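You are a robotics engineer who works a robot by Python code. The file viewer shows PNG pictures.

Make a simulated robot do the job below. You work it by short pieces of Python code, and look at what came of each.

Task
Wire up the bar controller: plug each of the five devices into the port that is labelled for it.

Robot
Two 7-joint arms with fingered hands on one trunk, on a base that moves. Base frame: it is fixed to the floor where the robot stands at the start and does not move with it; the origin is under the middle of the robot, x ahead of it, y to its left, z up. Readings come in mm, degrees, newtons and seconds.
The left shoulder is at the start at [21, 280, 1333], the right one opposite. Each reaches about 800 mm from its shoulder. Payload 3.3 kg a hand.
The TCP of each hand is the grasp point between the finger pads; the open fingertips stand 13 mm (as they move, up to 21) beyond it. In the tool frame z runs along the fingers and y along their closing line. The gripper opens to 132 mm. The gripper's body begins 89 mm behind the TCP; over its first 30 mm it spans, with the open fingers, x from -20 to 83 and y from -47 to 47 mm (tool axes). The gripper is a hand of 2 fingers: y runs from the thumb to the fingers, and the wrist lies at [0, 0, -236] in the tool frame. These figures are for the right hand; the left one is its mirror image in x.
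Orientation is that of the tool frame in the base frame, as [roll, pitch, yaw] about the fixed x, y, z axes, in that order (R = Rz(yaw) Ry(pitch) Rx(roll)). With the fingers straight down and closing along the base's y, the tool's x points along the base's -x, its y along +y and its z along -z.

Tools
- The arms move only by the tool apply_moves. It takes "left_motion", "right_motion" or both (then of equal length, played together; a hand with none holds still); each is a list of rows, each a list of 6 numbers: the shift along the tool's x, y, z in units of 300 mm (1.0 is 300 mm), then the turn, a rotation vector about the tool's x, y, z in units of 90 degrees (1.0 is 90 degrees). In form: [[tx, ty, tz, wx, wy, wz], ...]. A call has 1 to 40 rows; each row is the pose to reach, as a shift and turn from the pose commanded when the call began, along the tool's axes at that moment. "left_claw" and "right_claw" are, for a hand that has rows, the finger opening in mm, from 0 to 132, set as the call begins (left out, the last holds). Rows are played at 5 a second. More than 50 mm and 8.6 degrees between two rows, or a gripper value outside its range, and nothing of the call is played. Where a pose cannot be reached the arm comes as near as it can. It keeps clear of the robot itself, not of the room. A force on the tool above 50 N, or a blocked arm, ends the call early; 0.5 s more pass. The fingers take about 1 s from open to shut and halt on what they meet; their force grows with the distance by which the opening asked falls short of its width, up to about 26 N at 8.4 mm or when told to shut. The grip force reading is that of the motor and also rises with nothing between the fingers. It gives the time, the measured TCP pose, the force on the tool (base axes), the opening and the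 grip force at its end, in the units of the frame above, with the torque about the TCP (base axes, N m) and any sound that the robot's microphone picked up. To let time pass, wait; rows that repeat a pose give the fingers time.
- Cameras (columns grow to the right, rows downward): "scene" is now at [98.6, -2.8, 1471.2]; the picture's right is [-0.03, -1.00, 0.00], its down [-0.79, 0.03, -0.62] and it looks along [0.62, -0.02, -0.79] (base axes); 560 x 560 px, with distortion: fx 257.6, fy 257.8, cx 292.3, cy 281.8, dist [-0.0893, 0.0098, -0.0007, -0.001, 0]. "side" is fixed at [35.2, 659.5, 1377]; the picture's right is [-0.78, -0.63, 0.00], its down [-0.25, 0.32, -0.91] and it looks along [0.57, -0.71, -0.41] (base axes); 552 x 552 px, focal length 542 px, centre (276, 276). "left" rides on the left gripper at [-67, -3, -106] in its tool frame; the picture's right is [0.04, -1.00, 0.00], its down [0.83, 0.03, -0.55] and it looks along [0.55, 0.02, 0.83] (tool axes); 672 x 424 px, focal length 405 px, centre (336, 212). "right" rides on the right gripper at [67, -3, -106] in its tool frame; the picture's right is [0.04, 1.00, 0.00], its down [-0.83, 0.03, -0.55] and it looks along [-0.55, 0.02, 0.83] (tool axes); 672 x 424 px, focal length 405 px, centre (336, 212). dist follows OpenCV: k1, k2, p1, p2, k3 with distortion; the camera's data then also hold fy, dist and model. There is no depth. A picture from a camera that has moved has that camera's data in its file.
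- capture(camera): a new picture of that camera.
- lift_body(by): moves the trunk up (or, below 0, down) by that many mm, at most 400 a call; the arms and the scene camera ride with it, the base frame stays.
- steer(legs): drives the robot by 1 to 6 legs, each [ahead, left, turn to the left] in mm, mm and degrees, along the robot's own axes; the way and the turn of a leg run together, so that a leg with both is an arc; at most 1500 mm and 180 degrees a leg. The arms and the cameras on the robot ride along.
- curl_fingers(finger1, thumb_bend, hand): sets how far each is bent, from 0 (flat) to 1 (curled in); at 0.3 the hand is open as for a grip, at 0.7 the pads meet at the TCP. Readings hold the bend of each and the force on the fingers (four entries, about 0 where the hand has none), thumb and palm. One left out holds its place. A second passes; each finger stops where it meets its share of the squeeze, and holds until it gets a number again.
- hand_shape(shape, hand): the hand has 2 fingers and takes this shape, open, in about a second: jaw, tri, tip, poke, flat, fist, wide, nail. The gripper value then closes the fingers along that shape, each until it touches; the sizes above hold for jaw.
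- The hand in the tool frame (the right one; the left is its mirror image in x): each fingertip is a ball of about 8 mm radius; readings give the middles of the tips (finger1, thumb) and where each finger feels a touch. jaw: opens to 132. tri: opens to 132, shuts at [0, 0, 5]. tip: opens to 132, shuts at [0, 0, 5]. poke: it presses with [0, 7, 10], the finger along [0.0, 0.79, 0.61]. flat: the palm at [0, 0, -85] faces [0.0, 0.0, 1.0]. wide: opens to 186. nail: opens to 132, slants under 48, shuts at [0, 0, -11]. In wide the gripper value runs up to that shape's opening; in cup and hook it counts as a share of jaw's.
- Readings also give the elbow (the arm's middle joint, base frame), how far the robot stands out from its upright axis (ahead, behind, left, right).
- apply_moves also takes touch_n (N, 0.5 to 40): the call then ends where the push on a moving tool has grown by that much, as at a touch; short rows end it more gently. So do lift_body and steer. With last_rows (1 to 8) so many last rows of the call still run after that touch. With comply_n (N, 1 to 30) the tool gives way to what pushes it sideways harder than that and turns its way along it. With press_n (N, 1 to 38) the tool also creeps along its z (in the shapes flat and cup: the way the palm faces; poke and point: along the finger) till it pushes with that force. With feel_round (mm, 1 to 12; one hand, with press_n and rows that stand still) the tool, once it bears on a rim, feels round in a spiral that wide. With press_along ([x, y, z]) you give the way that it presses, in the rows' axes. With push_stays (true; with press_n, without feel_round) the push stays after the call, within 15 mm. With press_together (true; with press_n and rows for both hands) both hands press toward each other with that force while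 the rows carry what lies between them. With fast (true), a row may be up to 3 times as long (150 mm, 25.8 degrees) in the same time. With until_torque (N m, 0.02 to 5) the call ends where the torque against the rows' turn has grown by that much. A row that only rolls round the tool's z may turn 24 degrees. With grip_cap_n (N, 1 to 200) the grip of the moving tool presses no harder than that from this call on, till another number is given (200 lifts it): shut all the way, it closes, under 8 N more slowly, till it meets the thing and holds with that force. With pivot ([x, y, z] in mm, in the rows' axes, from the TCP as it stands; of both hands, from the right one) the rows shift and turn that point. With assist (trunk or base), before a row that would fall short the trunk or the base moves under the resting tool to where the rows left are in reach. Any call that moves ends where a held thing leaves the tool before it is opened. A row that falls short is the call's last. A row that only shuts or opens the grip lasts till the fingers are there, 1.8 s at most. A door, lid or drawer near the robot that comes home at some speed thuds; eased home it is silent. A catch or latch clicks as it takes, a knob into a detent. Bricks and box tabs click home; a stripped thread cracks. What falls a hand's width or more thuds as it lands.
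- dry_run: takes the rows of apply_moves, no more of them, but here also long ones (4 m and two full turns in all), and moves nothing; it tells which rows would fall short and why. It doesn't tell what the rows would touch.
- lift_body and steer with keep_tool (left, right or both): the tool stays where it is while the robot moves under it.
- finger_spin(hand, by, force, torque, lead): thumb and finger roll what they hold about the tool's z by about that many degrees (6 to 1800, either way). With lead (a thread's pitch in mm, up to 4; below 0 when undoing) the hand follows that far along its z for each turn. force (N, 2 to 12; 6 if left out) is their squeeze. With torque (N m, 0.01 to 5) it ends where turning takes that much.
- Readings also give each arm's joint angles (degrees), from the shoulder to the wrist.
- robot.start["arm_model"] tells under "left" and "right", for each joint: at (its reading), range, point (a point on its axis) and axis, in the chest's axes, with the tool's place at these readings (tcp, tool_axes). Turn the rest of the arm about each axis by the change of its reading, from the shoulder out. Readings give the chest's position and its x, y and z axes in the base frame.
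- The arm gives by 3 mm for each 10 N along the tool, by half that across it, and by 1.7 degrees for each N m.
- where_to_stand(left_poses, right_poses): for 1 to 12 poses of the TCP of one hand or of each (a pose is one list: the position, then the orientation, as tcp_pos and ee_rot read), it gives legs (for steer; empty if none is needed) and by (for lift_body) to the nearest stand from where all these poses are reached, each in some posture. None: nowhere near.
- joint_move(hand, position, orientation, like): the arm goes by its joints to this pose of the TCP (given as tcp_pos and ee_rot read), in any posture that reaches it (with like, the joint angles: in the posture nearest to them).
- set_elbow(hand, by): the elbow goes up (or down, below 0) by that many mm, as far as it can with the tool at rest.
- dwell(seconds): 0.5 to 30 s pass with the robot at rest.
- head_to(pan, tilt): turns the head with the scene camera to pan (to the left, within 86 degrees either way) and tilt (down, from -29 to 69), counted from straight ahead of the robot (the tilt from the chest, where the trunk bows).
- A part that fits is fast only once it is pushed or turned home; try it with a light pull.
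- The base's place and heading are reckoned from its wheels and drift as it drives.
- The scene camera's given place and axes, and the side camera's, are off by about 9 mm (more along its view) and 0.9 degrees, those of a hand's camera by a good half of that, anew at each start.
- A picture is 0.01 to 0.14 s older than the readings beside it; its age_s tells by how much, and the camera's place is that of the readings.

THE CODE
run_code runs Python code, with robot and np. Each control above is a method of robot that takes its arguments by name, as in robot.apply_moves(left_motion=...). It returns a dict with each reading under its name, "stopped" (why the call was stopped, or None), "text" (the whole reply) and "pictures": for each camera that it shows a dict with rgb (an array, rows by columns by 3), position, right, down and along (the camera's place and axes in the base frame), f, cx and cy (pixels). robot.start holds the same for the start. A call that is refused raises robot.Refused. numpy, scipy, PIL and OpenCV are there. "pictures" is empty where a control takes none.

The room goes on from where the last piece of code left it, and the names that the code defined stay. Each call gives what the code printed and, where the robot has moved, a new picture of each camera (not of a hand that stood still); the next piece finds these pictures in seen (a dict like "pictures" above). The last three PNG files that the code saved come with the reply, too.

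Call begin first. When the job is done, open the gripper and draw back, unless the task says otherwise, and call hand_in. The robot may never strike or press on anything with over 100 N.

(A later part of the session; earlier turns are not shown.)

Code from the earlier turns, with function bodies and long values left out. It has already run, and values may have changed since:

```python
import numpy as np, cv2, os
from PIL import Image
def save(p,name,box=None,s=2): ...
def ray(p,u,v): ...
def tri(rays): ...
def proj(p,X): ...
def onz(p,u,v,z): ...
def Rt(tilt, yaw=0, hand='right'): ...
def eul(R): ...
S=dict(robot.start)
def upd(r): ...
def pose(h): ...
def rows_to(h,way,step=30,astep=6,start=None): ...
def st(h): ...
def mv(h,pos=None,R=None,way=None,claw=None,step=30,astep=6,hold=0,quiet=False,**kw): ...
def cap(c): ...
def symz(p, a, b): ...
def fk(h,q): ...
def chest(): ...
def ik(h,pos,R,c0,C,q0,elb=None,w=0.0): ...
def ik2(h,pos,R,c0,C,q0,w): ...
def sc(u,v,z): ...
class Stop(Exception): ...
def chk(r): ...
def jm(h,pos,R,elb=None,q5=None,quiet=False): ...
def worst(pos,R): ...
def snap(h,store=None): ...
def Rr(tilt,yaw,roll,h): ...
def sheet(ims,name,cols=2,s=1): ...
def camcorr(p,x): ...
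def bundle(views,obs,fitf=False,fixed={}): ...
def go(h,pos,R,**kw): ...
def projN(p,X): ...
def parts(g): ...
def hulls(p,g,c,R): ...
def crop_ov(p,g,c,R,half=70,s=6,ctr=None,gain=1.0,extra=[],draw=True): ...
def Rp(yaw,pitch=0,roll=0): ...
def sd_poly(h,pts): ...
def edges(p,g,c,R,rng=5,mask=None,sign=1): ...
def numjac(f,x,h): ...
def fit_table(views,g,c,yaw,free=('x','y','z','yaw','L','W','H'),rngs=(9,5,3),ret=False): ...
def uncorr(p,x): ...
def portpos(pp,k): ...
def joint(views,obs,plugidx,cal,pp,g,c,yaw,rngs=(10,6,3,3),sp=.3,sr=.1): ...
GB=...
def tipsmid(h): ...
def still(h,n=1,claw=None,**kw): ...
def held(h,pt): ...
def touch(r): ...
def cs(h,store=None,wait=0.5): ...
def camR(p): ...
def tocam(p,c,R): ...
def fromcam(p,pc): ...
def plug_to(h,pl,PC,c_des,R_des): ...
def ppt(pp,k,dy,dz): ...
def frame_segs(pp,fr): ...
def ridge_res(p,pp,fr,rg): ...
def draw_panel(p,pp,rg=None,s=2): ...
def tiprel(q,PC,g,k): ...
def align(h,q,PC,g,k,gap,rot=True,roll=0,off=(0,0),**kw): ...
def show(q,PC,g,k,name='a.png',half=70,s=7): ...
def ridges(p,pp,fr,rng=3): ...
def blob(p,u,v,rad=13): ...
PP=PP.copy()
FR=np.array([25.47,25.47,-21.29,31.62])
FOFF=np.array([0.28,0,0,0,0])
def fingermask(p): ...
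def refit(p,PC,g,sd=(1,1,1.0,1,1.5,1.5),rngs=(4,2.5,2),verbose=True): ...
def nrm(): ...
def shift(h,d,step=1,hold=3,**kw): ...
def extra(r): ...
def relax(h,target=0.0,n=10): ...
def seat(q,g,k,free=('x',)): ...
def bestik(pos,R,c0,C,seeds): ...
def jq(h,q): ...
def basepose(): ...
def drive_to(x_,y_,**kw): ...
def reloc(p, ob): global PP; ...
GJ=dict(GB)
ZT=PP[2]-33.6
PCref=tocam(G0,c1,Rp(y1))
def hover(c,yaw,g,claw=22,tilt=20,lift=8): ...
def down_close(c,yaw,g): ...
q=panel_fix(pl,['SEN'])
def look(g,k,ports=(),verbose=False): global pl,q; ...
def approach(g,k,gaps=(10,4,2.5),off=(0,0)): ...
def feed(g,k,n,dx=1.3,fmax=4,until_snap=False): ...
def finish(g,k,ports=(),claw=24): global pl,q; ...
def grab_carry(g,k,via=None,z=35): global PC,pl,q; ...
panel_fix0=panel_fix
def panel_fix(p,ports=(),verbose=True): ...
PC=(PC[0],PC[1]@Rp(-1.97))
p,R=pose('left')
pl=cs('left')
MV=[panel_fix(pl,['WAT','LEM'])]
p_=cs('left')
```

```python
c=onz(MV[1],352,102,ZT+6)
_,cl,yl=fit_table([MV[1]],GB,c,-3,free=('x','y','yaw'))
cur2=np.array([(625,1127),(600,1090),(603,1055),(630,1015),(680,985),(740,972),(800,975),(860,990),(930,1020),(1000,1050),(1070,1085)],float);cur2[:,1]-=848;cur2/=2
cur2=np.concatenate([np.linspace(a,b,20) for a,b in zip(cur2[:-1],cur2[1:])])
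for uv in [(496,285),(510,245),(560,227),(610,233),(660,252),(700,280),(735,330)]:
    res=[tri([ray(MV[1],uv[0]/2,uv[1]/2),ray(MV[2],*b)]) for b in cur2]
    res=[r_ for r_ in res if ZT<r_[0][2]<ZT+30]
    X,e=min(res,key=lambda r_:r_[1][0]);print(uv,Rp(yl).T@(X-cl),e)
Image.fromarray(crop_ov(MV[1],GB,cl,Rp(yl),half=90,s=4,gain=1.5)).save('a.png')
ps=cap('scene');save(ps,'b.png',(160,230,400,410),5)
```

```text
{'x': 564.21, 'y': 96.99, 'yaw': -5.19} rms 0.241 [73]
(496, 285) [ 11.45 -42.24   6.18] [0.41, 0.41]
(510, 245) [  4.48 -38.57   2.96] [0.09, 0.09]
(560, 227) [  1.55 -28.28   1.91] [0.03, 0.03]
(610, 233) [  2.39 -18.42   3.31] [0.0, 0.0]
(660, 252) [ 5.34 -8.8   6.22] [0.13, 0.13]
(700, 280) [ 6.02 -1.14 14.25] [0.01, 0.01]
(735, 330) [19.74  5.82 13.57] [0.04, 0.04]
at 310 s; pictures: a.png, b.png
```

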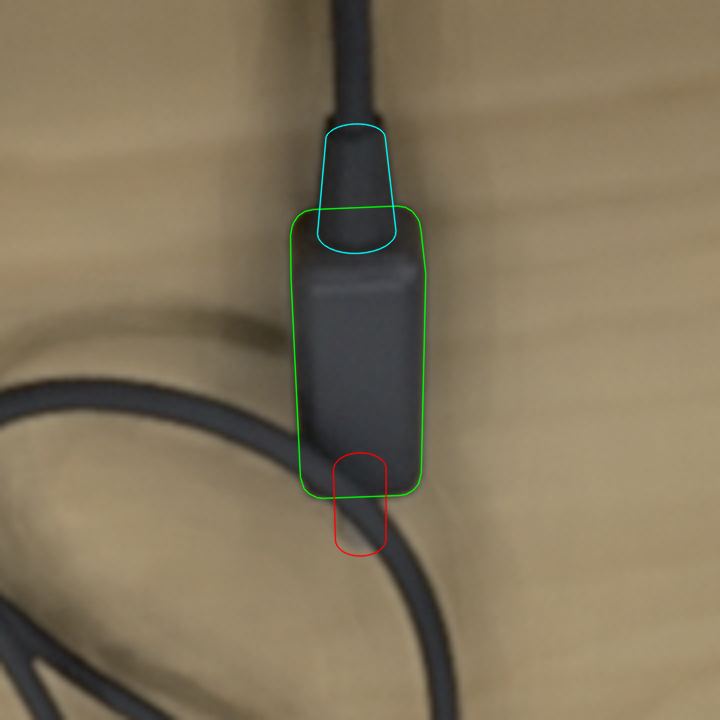

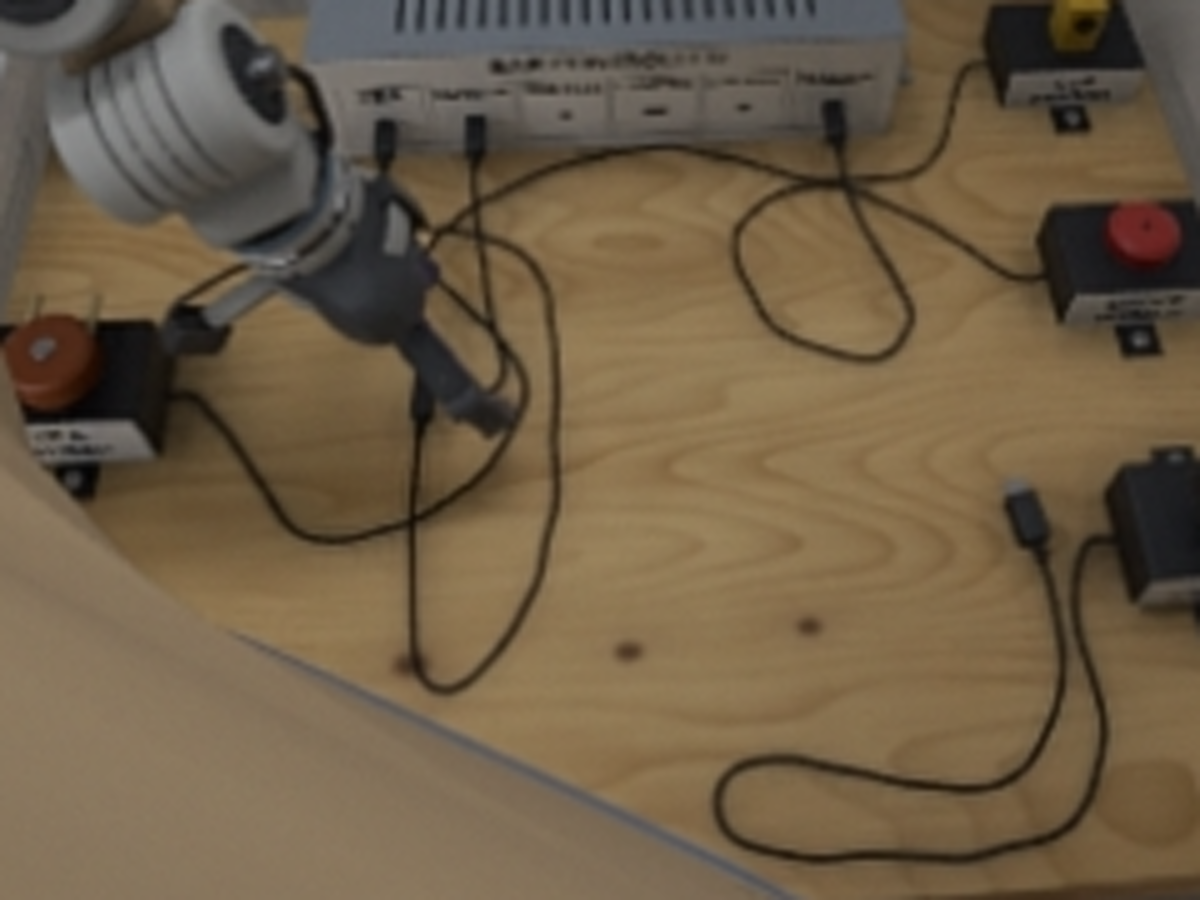

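```python
def hover(c,yaw,g,claw=22,tilt=20,lift=8,back=0.,zh=38):
    Rg=Rt(tilt,yaw,'left');bv=-back*Rp(yaw)[:,0]
    go('left',np.array([c[0],c[1],ZT+zh])+bv-Rg@[0,0,4.7],Rg,claw=claw,hold=3)
    go('left',np.array([c[0]-.5,c[1],ZT+8+lift])+bv-Rg@[0,0,4.7],Rg,step=8,hold=1)
    for it in range(2):
        pl=cs('left');_,c_,yaw=fit_table([pl],g,np.array([c[0],c[1],ZT+g['H']/2]),yaw,free=('x','y','yaw'));c=c_
        _,c_,yaw=fit_table([pl],g,c_,yaw,free=('x','y','z','yaw'),rngs=(3,2));c_=c+(c_-c)*.6
        tgt=fromcam(pl,PCref)[0];d=c_+bv-tgt;d[2]=0;print('offset',d)
        p,R=pose('left')
        if np.linalg.norm(d)<.9: break
        chk(mv('left',p+d,Rt(tilt,yaw,'left'),hold=1,quiet=True))
    return c,yaw,pl
go('left',[556,92,920],Rt(20,-6,'left'),quiet=True)
cl,yl,pl=hover(cl,yl,GB,back=9,lift=12)
cl,yl,pl=None or (cl,yl,cs('left'))
Image.fromarray(crop_ov(pl,GB,cl,Rp(yl),half=110,s=4,gain=1.5)).save('a.png')
```

```text
left pos [555.2  98.7 904.9] rot [-179.9  -20.    -5.2] F [0.  0.2 0.4] grip 23.9 0.2 elbow [ 636.   142.5 1287.5] q [  84.6   36.7 -137.5  138.2  -74.5  -53.3  142.8] out [337.0, 296.0, 513.0, 393.0] stop None t 314.1
left pos [553.   98.  888.1] rot [-180.   -20.    -5.4] F [ 0.2  0.4 -0.8] grip 20.8 0.0 elbow [ 632.8  148.7 1275.6] q [  81.    37.1 -136.8  134.3  -71.5  -55.1  138.3] out [333.0, 296.0, 514.0, 393.0] stop None t 315.1
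{'x': 564.03, 'y': 96.03, 'yaw': -5.03} rms 0.35 [72]
{'x': 563.45, 'y': 96.11, 'z': 869.69, 'yaw': -5.2} rms 0.306 [71]
offset [ 1.   -0.53  0.  ]
{'x': 564.4, 'y': 95.1, 'yaw': -4.89} rms 0.316 [71]
{'x': 563.91, 'y': 95.17, 'z': 869.51, 'yaw': -4.96} rms 0.257 [70]
offset [-0.19 -0.11  0.  ]
at 317 s; pictures: scene, left, side, a.png
```

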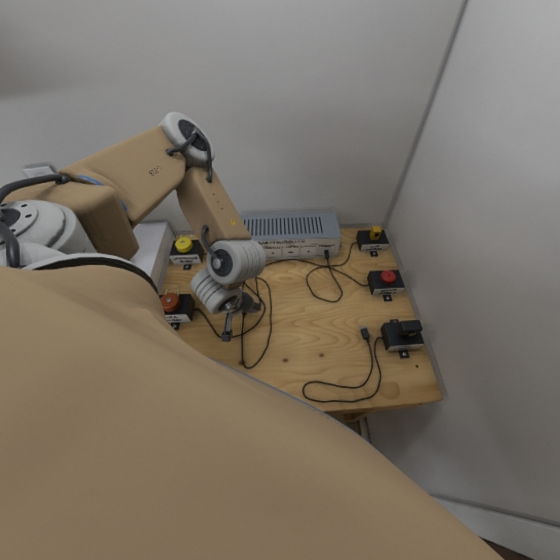

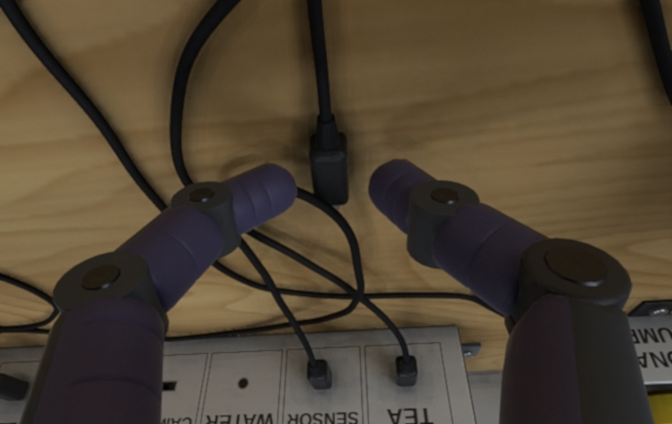

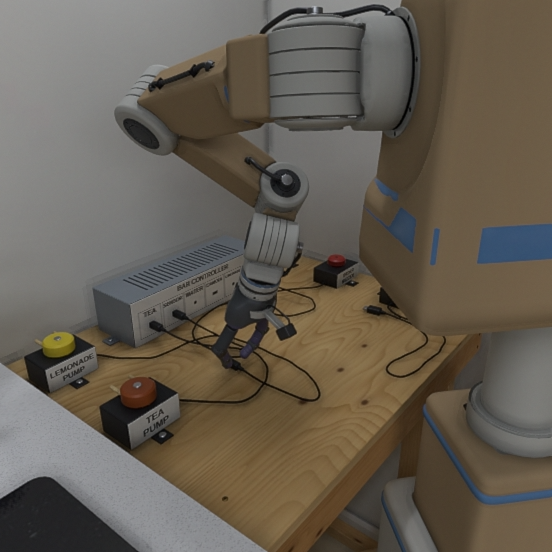

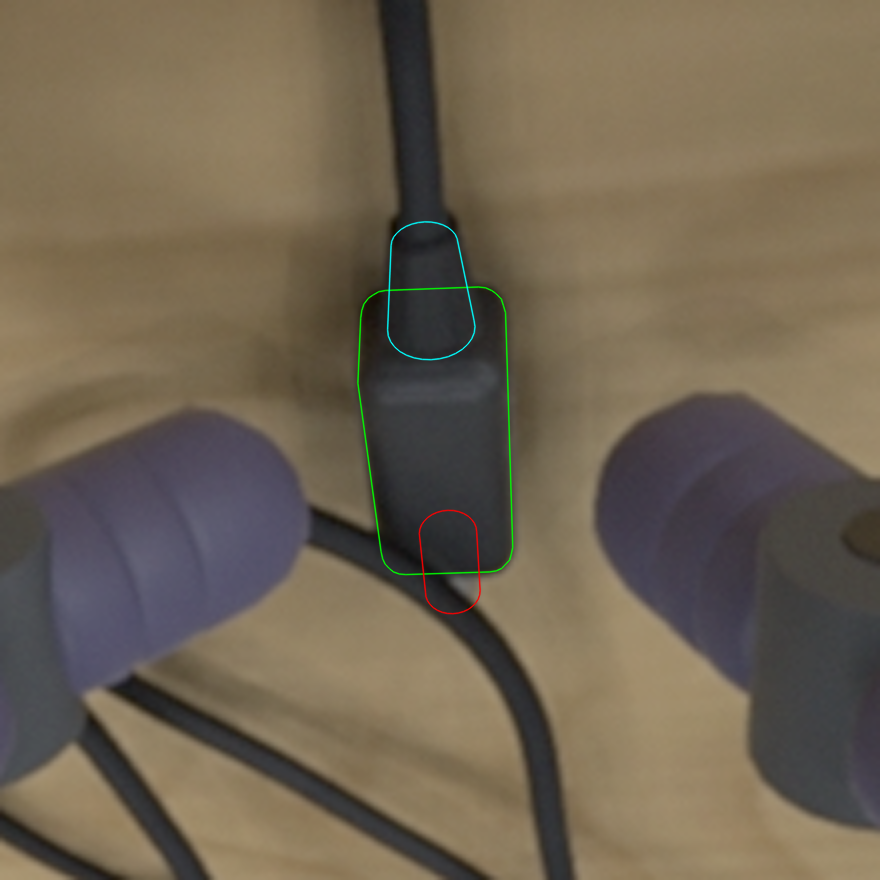

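```python
p,R=pose('left')
go('left',p+[20,0,45],R,quiet=True)
drive_to(87,-3)
go('left',[555,97,920],Rt(20,-5,'left'),hold=1)
pl=cs('left');qq=panel_fix(pl,['WAT']);dd=qq['position']-pl['position'];PP[:2]-=dd[:2];print(PP)
cl=cl-np.r_[dd[:2],0]
cl,yl,pl=hover(cl,yl,GB,back=8.5,lift=12)
p,R=pose('left')
r=mv('left',p+[0,0,-16],R,step=.8,touch_n=2.0);print(tipsmid('left')[0],S['left_finger forces'],touch(r))
pl=cs('left');_,c_,y_=fit_table([pl],GB,cl,yl,free=('x','y','z','yaw'),rngs=(7,4,2));print(tocam(pl,c_,Rp(y_))[0],PCref[0])
Image.fromarray(crop_ov(pl,GB,c_,Rp(y_),half=110,s=4,gain=1.5)).save('a.png')
```

```text
None (array([87.33, -3.61]), np.float64(-42.73044207856073)) [88.3, -5.6, -42.6]
left pos [554.8  98.2 918.8] rot [180.  -19.9  -4.8] F [0.5 0.1 0.8] grip 20.8 0.1 elbow [ 582.8  229.1 1311. ] q [  88.6   55.4 -129.3  132.8  -67.   -45.7  113. ] out [305.0, 312.0, 579.0, 393.0] stop None t 320.7
fix [ 0.18 -0.21 -0.59] inliers 296
[737.37 -14.38 896.56  -0.01  54.42]
left pos [554.1  97.3 905.7] rot [-179.9  -20.3   -5.3] F [0.4 1.2 0.4] grip 21.1 0.0 elbow [ 579.8  231.6 1294.2] q [  83.5   55.9 -126.   130.3  -66.   -48.1  109.7] out [306.0, 312.0, 579.0, 393.0] stop None t 322.0
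left pos [554.5  94.7 886.5] rot [-179.9  -19.8   -5.4] F [ 0.  -0.2 -0.2] grip 21.1 0.1 elbow [ 579.3  234.3 1282.9] q [  80.1   55.8 -125.6  126.7  -61.   -48.9  104.5] out [307.0, 312.0, 580.0, 393.0] stop None t 323.1
{'x': 563.72, 'y': 96.32, 'yaw': -5.02} rms 0.429 [72]
{'x': 562.95, 'y': 96.37, 'z': 869.77, 'yaw': -5.2} rms 0.189 [71]
offset [0.05 2.18 0.  ]
{'x': 564.43, 'y': 96.14, 'yaw': -5.13} rms 0.374 [72]
{'x': 563.15, 'y': 96.32, 'z': 870.26, 'yaw': -5.16} rms 0.219 [71]
offset [-0.26  0.28  0.  ]
left pos [554.7  96.9 875.6] rot [-179.9  -20.1   -5.3] F [0.3 0.6 1.3] grip 21.0 0.1 elbow [ 579.   235.3 1275.3] q [  77.5   55.5 -125.6  124.6  -57.8  -50.4  101.7] out [306.0, 312.0, 579.0, 393.0] stop stopped in row 16 (left hand): the force on the tool changed by as much as was asked; the commanded pose now lies on the row's line, as far along as the tool got t 328.4
[556.57  97.64 870.56] [0.8, 0.1, 0.0, 0.1, 0.0, 0.1] ['left_touch: [[-4.3, 18.3, 15.3], -]']
{'x': 563.69, 'y': 95.88, 'z': 869.3, 'yaw': -5.05} rms 0.329 [76]
[ -1.06  -4.64 134.45] [ -2.24  -8.64 128.32]
at 329 s; pictures: scene, right, left, side, a.png
```

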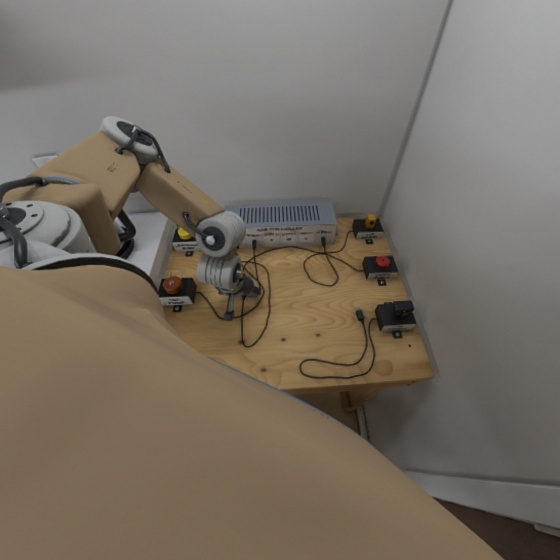

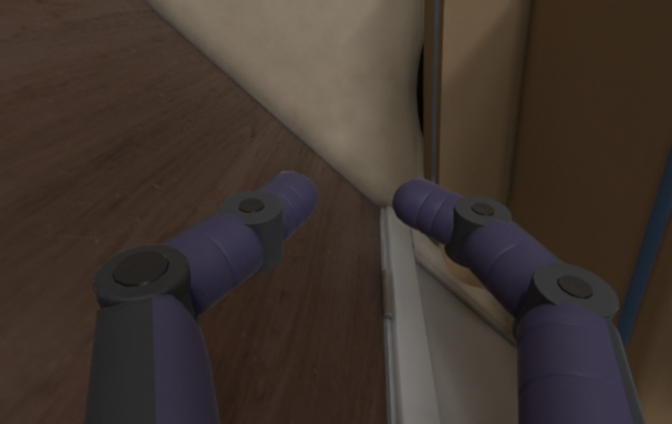

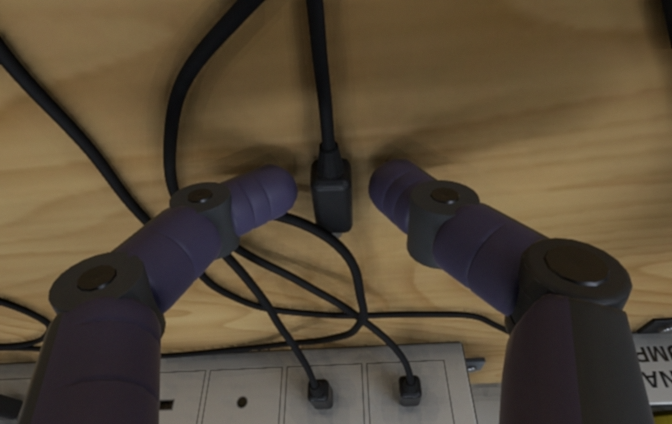

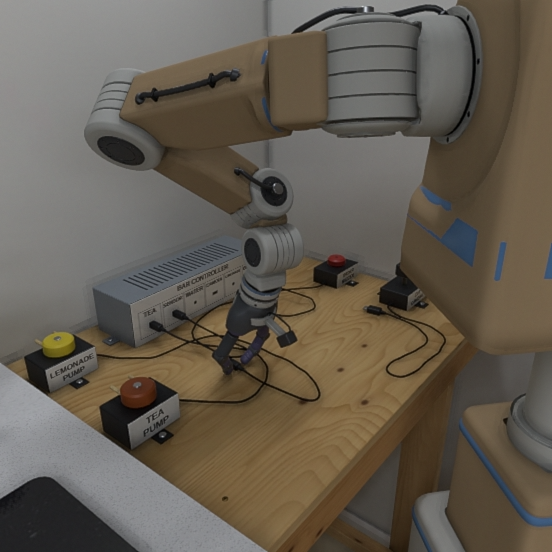

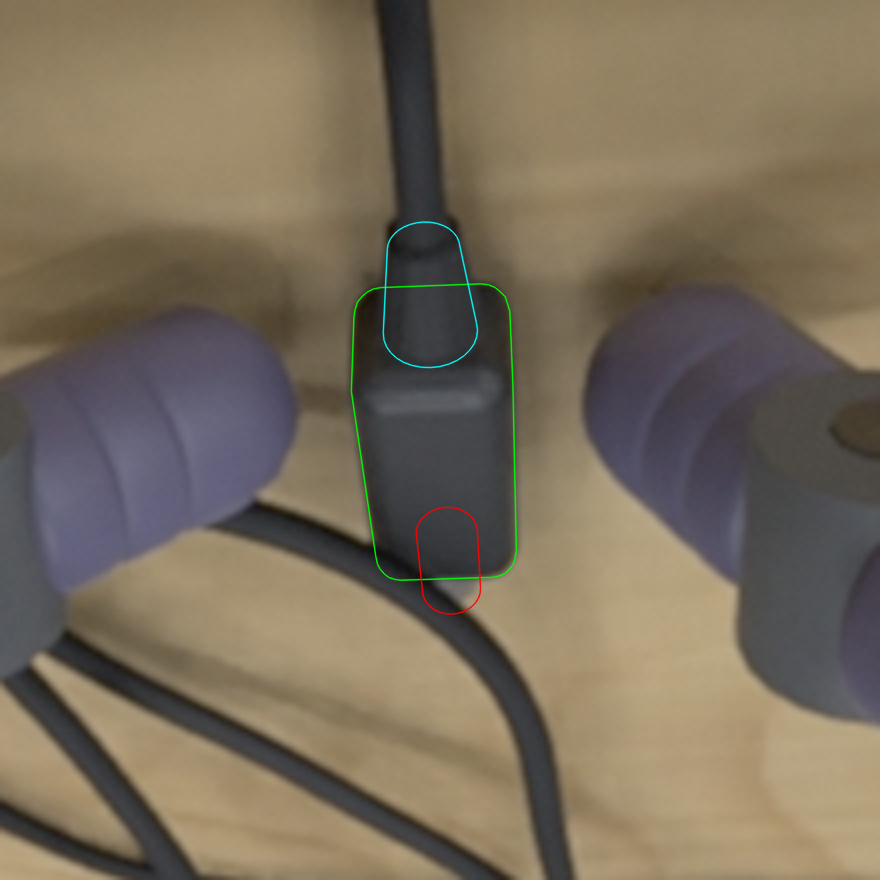

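```python
r=chk(still('left',6,claw=0));print(touch(r),extra(r))
p,R=pose('left');ax=Rp(y_)[:,0]
r=chk(mv('left',way=[(p+[0,0,1.2]-2*ax,R),(p+[0,0,1.2]-28*ax,R)],step=3,hold=1));print(extra(r))
p,R=pose('left')
chk(mv('left',p+[0,0,-1.0],R,hold=2))
chk(still('left',5,claw=22))
pl=cs('left');_,cl,yl=fit_table([pl],GB,c_-28*ax,y_,free=('x','y','z','yaw'),rngs=(9,5,2));print(tocam(pl,cl,Rp(yl))[0],PCref[0])
Image.fromarray(crop_ov(pl,GB,cl,Rp(yl),half=110,s=4,gain=1.5)).save('a.png')
```

```text
left pos [553.5  96.3 875.2] rot [-179.9  -20.1   -5.3] F [-0.5  0.2 -0.2] grip 8.8 11.7 elbow [ 579.   235.3 1275.3] q [  77.6   55.6 -125.6  124.7  -57.9  -50.5  101.7] out [303.0, 312.0, 580.0, 393.0] stop None t 331.0
['left_touch: [[0.4, 6.7, 4.3], [0.7, -5.8, 4.1]]'] []
left pos [525.2  99.6 877. ] rot [-179.9  -20.1   -5.3] F [ 0.7  0.2 -0.7] grip 8.8 11.5 elbow [ 576.7  219.1 1259. ] q [  73.7   51.6 -123.4  129.   -67.   -54.8  114.3] out [286.0, 312.0, 565.0, 393.0] stop None t 333.5
[]
left pos [525.6  98.6 874.2] rot [-179.9  -20.1   -5.3] F [-0.1  0.6 -0.1] grip 8.8 11.2 elbow [ 575.4  215.6 1259.5] q [  73.4   51.5 -123.4  128.6  -66.6  -54.9  114. ] out [286.0, 312.0, 565.0, 393.0] stop None t 334.2
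left pos [525.6  98.5 874.3] rot [-179.9  -20.1   -5.3] F [ 0.3 -0.3 -0.2] grip 21.8 0.0 elbow [ 575.4  215.6 1259.5] q [  73.5   51.6 -123.4  128.7  -66.6  -54.9  114. ] out [286.0, 312.0, 565.0, 393.0] stop None t 336.0
{'x': 533.77, 'y': 99.1, 'z': 868.87, 'yaw': -4.04} rms 0.257 [80]
[ -1.47  -5.04 135.44] [ -2.24  -8.64 128.32]
at 337 s; pictures: scene, left, side, a.png
```

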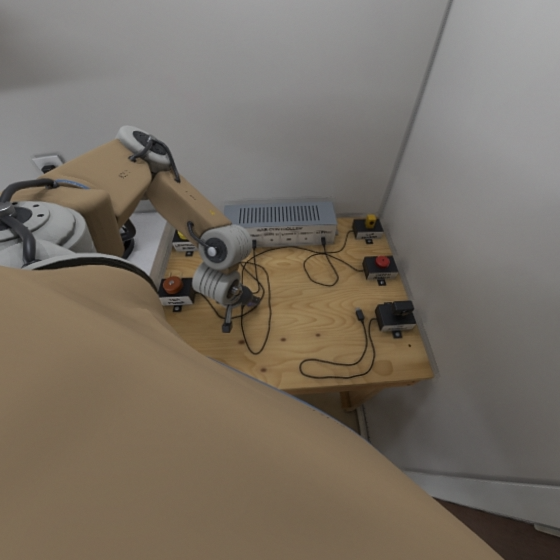

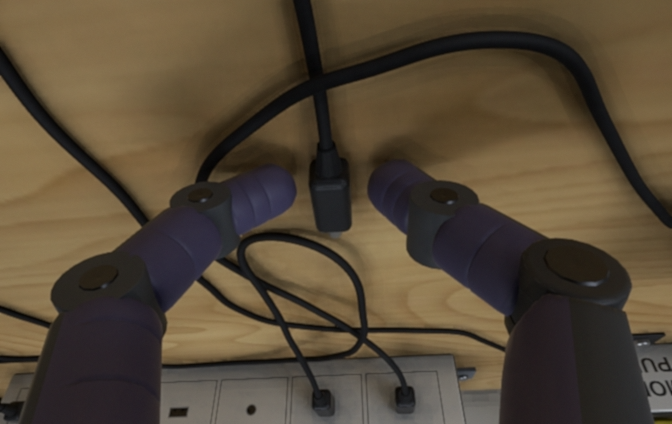

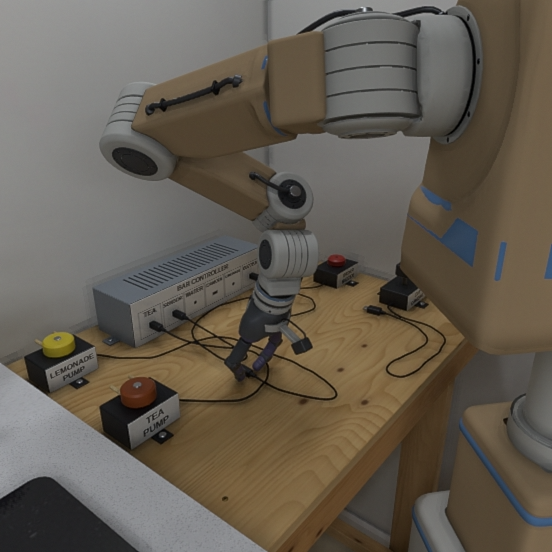

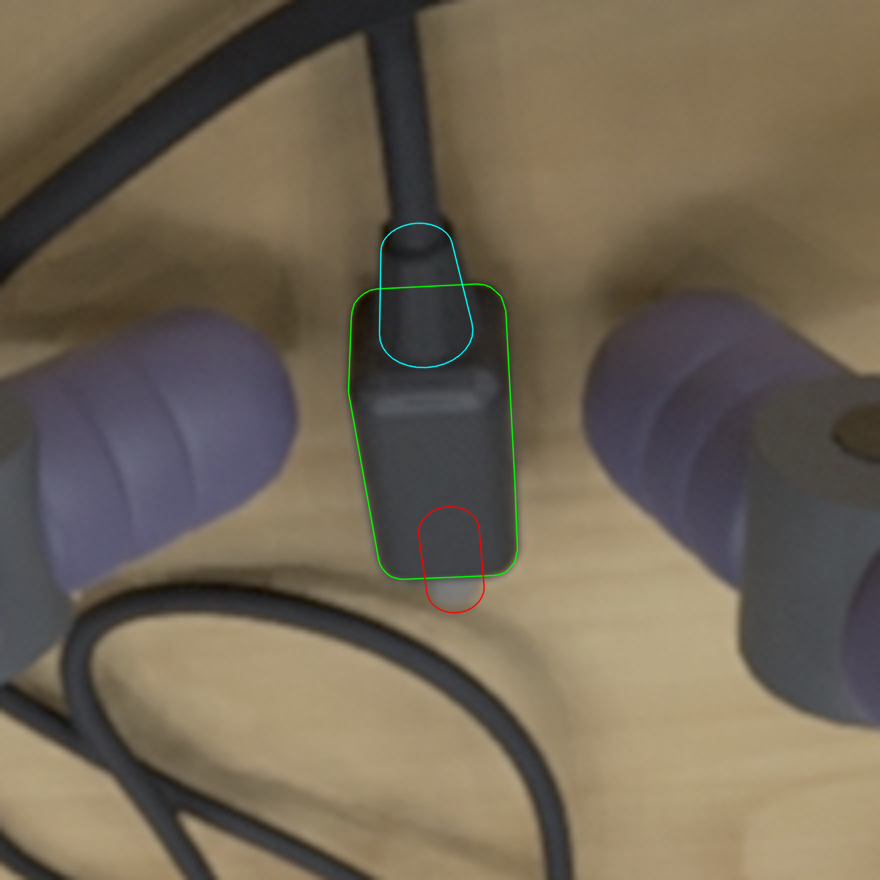

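```python
p,R=pose('left');d=cl-fromcam(pl,PCref)[0];d[2]=0;print(d)
chk(mv('left',way=[(p+[0,0,3.5],R),(p+d+[0,0,3.5],Rt(20,yl,'left'))],step=4,hold=1))
cl,yl,pl=down_close(cl+[0,0,0],yl,GB)
_,c_,y_=fit_table([pl],GB,cl,yl,free=('x','y','z','yaw'),rngs=(4,2))
PC=tocam(pl,c_,Rp(y_));print(PC[0])
r=chk(still('left',6,claw=0));print(touch(r),extra(r))
p,R=pose('left')
r=chk(mv('left',way=[(p+[4,0,25],R),(p+[20,-5,45],R),(p+[55,-50,55],Rt(20,-15,'left'))],step=7,hold=1));print(extra(r))
pl=cs('left');PC=refit(pl,PC,GB,sd=(1.5,1,.5,1,1,1.5),rngs=(6,3,2));print(PC[0],S['left_wrist_force'])
Image.fromarray(crop_ov(pl,GB,*fromcam(pl,PC),half=80,s=4,gain=1.5)).save('a.png')
save(cap('side'),'b.png',(90,260,390,450),4)
```

```text
[ 7.92 -0.25  0.  ]
left pos [533.6  97.7 880.4] rot [179.8 -20.1  -3.9] F [-1.2 -0.4 -0.3] grip 21.8 0.1 elbow [ 578.8  224.3 1267.9] q [  74.5   53.3 -122.6  128.3  -66.   -53.3  112.5] out [291.0, 312.0, 571.0, 393.0] stop None t 337.7
left pos [533.2  97.8 874.4] rot [179.8 -20.1  -3.9] F [-0.2  0.   2.6] grip 22.5 0.1 elbow [ 576.2  226.9 1264.8] q [  73.6   53.4 -122.5  127.4  -64.4  -53.7  110.8] out [292.0, 312.0, 571.0, 393.0] stop stopped in row 7 (left hand): the force on the tool changed by as much as was asked; the commanded pose now lies on the row's line, as far along as the tool got t 339.7
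[535.08  98.36 870.12] [0.8, 0.0, 0.1, 0.1, 1.2, 0.0]
{'x': 536.83, 'y': 98.13, 'yaw': -4.26} rms 0.46 [86]
plug in cam [ -2.5   -9.63 130.1 ] ref [ -2.24  -8.64 128.32]
{'x': 535.45, 'y': 98.3, 'z': 870.14, 'yaw': -4.35} rms 0.283 [87]
[ -2.47  -9.41 128.23]
left pos [533.2  97.8 874.1] rot [179.8 -20.1  -3.9] F [-0.6  0.   0.2] grip 10.8 11.2 elbow [ 575.7  224.  1263. ] q [  73.6   53.4 -122.5  127.3  -64.4  -53.7  110.8] out [292.0, 312.0, 571.0, 393.0] stop None t 342.4
['left_touch: [[-0.7, 7.3, 4.0], [0.6, -6.9, 4.2]]'] []
left pos [587.   50.2 931.9] rot [179.8 -19.7 -15.2] F [-0.6  0.  -0.4] grip 10.8 11.7 elbow [ 584.9  237.8 1305.6] q [  84.8   57.8 -114.7  124.8  -67.2  -38.6   91.5] out [354.0, 312.0, 582.0, 393.0] stop None t 346.0
[]
refit [ 0.87  0.65 -0.23  0.57 -0.25  0.24] 47 med 0.22
[ -1.6   -8.77 128.01] [-0.9, -0.5, -0.4]
at 347 s; pictures: scene, left, side, a.png, b.png
```

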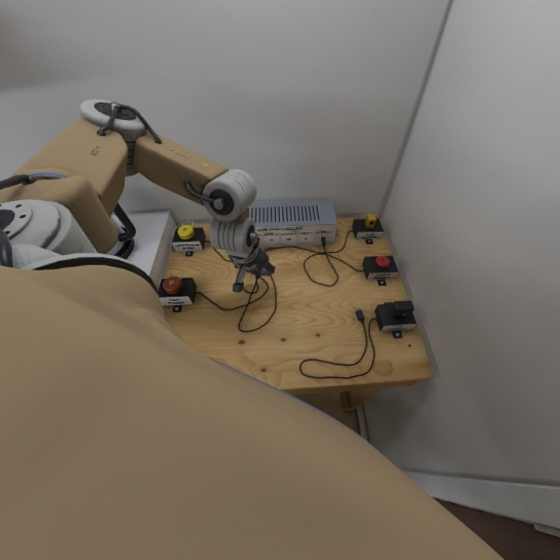

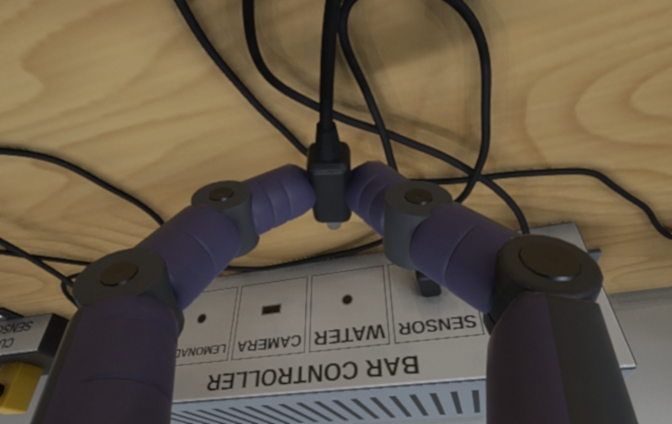

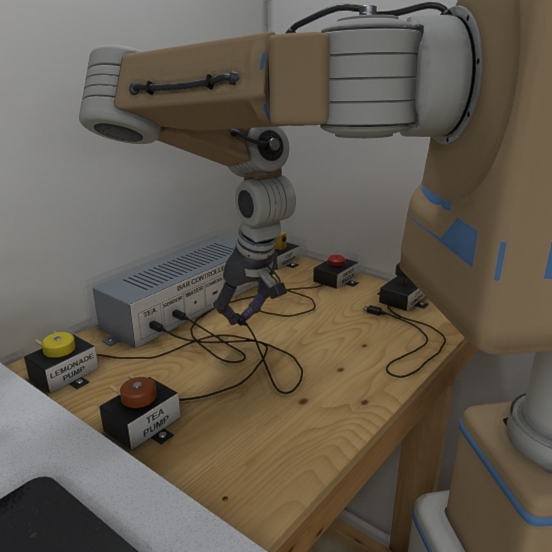

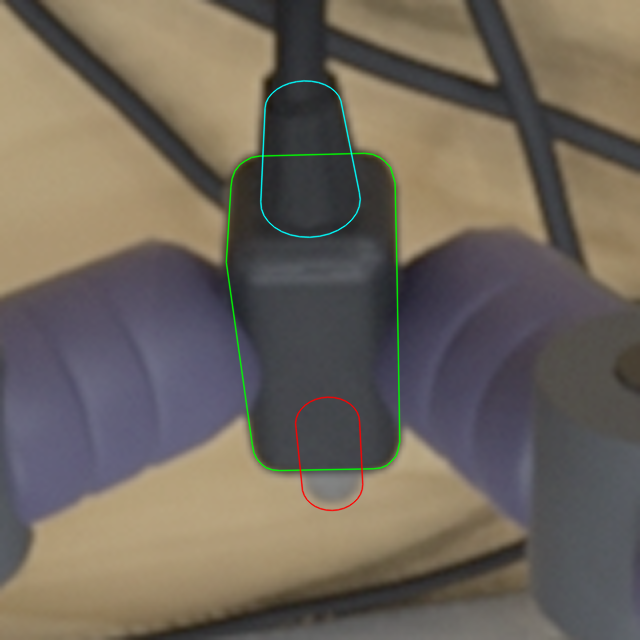

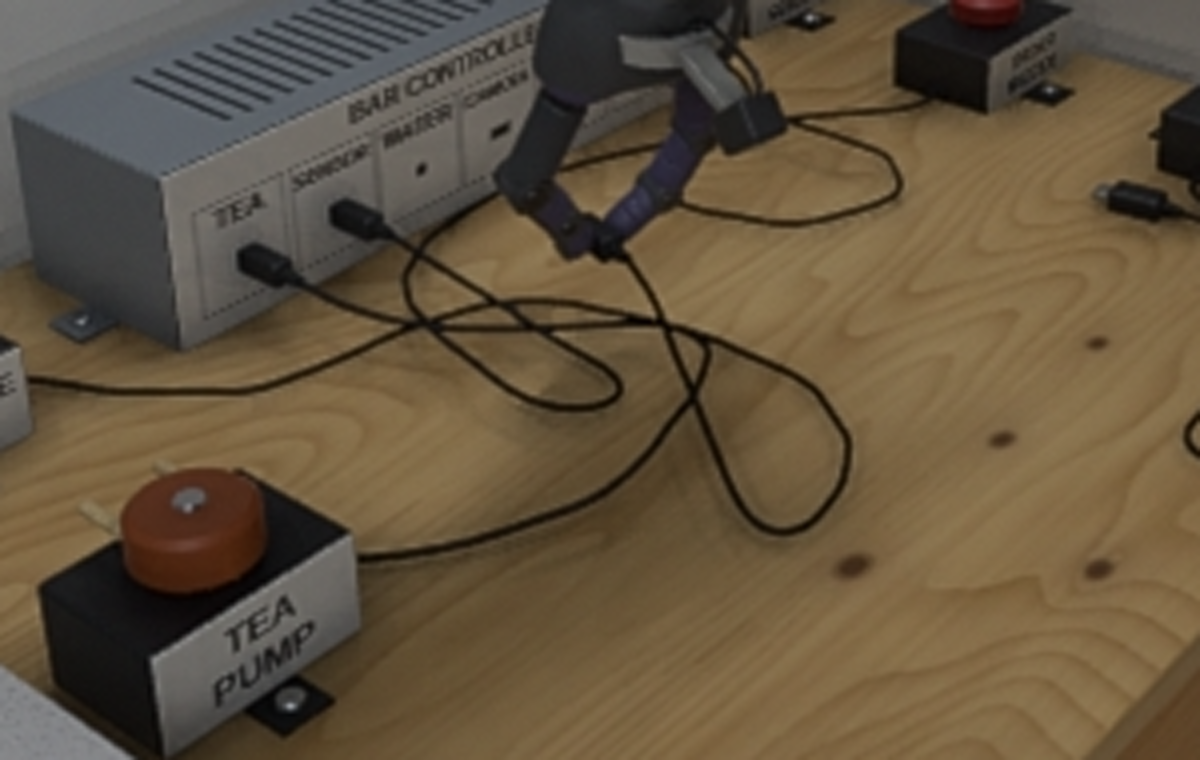

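```python
ims=[]
for pos,yw in [([610,-5,922],-20),([635,-55,915],-15)]:
    r=mv('left',pos,Rt(20,yw,'left'),step=5,hold=1,touch_n=3);print(extra(r))
    upd(robot.dwell(seconds=1));print(S['left_wrist_force'])
    ims.append(cap('side')['rgb'][260:450,90:390])
    if r['stopped']:break
pl=cs('left');PC=refit(pl,PC,GB,sd=(1.5,1,.5,1,1,1.5),rngs=(6,3,2))
sheet(ims,'b.png',1,4)
```

```text
left pos [611.2  -7.3 923.9] rot [-179.7  -20.4  -20.2] F [0.5 0.5 0.3] grip 10.8 11.9 elbow [ 586.3  195.6 1300.6] q [  84.5   49.2 -113.2  113.1  -63.8  -34.3   83.6] out [406.0, 312.0, 555.0, 393.0] stop None t 349.5
[]
[1.0, 0.6, -0.3]
left pos [635.8 -54.6 913.7] rot [-179.9  -19.6  -15.1] F [-1.3  0.2  0.3] grip 10.8 12.1 elbow [ 580.1  148.2 1293.8] q [  84.2   39.7 -112.    98.   -63.2  -27.7   84.6] out [458.0, 312.0, 519.0, 393.0] stop None t 353.1
[]
[0.5, 0.1, 0.5]
refit [-0.02  0.1  -0.24  0.16 -0.11 -0.11] 48 med 0.23
at 355 s; pictures: scene, left, side, b.png
```

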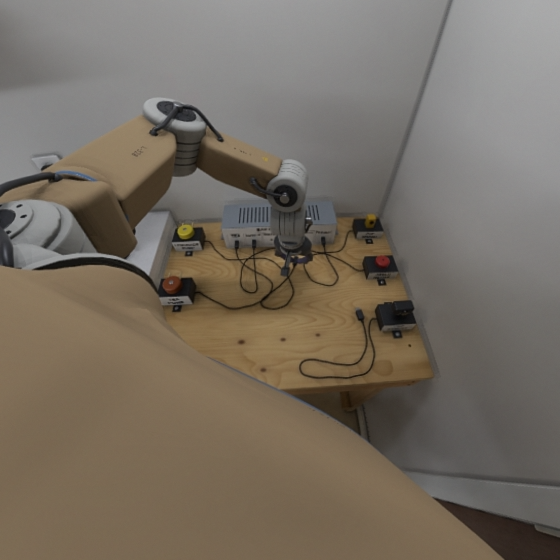

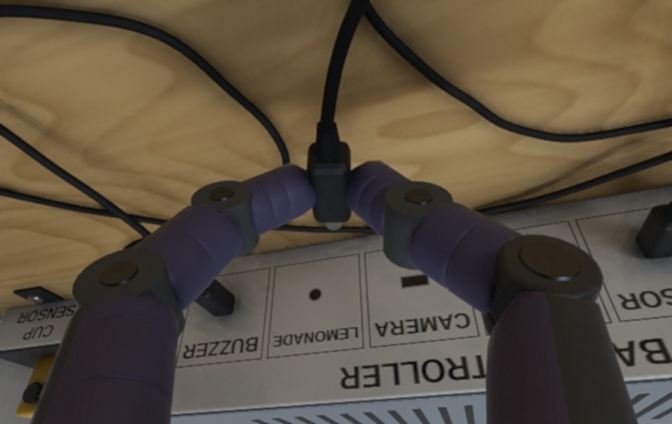

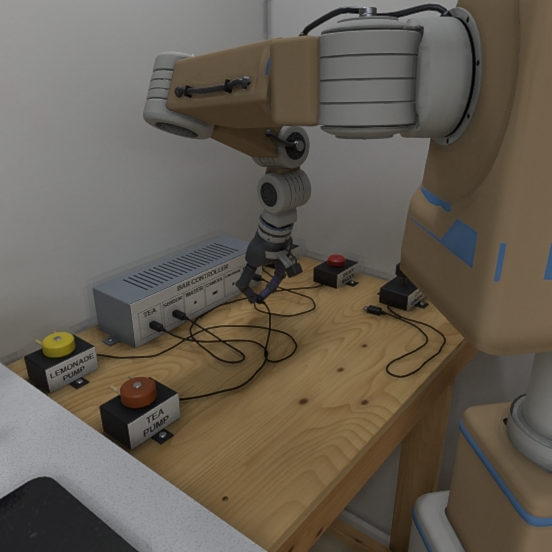

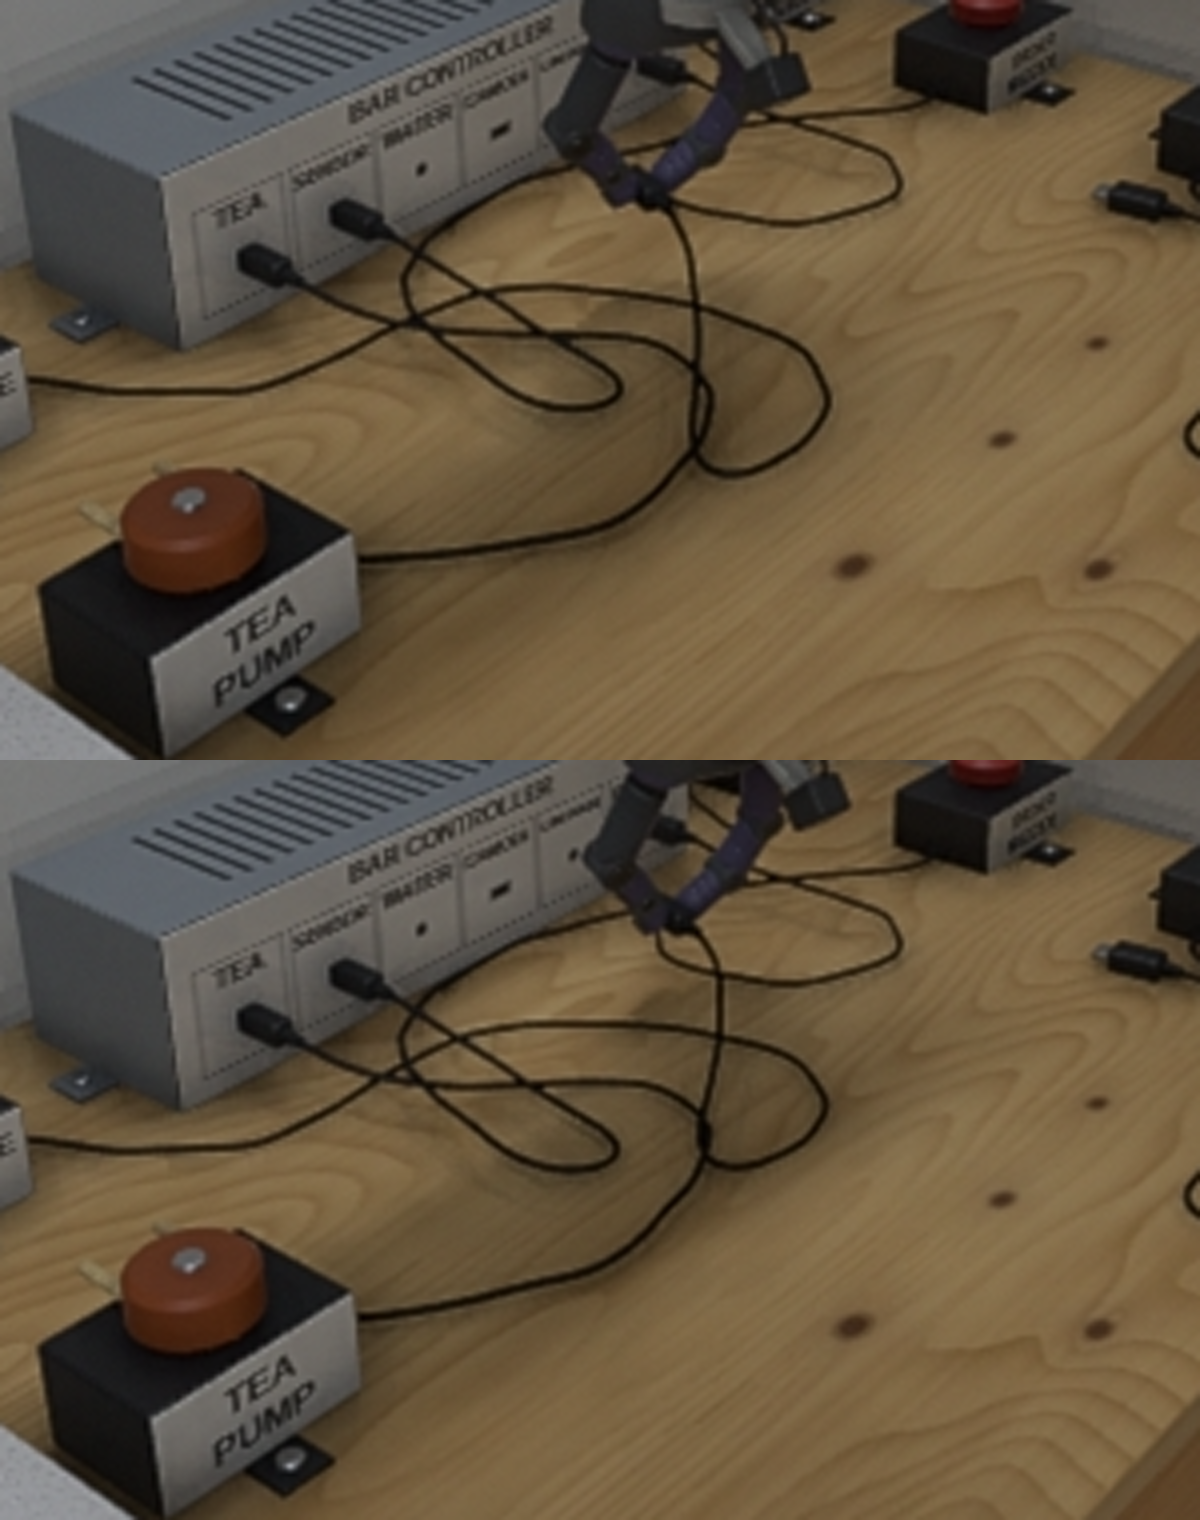

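```python
port=portpos(PP,'LEM')
pos,R=plug_to('left',pl,PC,port+[-13.5-9.5-25,0,2],nrm())
r=go('left',None,None,way=[(pos+[-18,0,6],R),(pos,R)],step=5,hold=1,touch_n=3);print(extra(r))
pl=cs('left');q=panel_fix(pl,['LEM']);PC=refit(pl,PC,GB,sd=(1,1,.4,1,1,1.5));print(tiprel(q,PC,GB,'LEM'))
show(q,PC,GB,'LEM',name='b.png',s=5)
approach(GB,'LEM',gaps=(10,4.5,3),off=(0,0))
show(q,PC,GB,'LEM',s=5)
save(cap('side'),'c.png',(90,260,390,450),4)
```

```text
left pos [686.  -95.6 904.1] rot [179.2 -20.    0. ] F [-1.6  0.7  0. ] grip 9.9 12.0 elbow [ 565.1   90.3 1282.1] q [  81.4   28.  -109.1   70.8  -63.4  -19.9   86.3] out [535.0, 312.0, 467.0, 393.0] stop None t 358.0
[]
fix [ 0.69 -1.07 -0.54] inliers 285
refit [ 0.61 -0.08 -0.02 -1.68 -0.73 -2.48] 50 med 0.15
(array([-24.68,  -0.85,   3.26]), array([-1.49, -1.03, -2.27]))
LEM tip [-9.2   0.2   0.06] [-0.17  0.19 -0.09] F [-0.4 -0.1 -0.8]
LEM tip [-4.19  0.53 -0.59] [-0.17  0.18 -0.08] F [-0.1  0.3  0.4]
LEM tip [-3.19  0.29  0.25] [-0.18  0.16 -0.07] F [-0.51  0.79 -0.5 ]
at 374 s; pictures: scene, left, side, b.png, a.png, c.png
```

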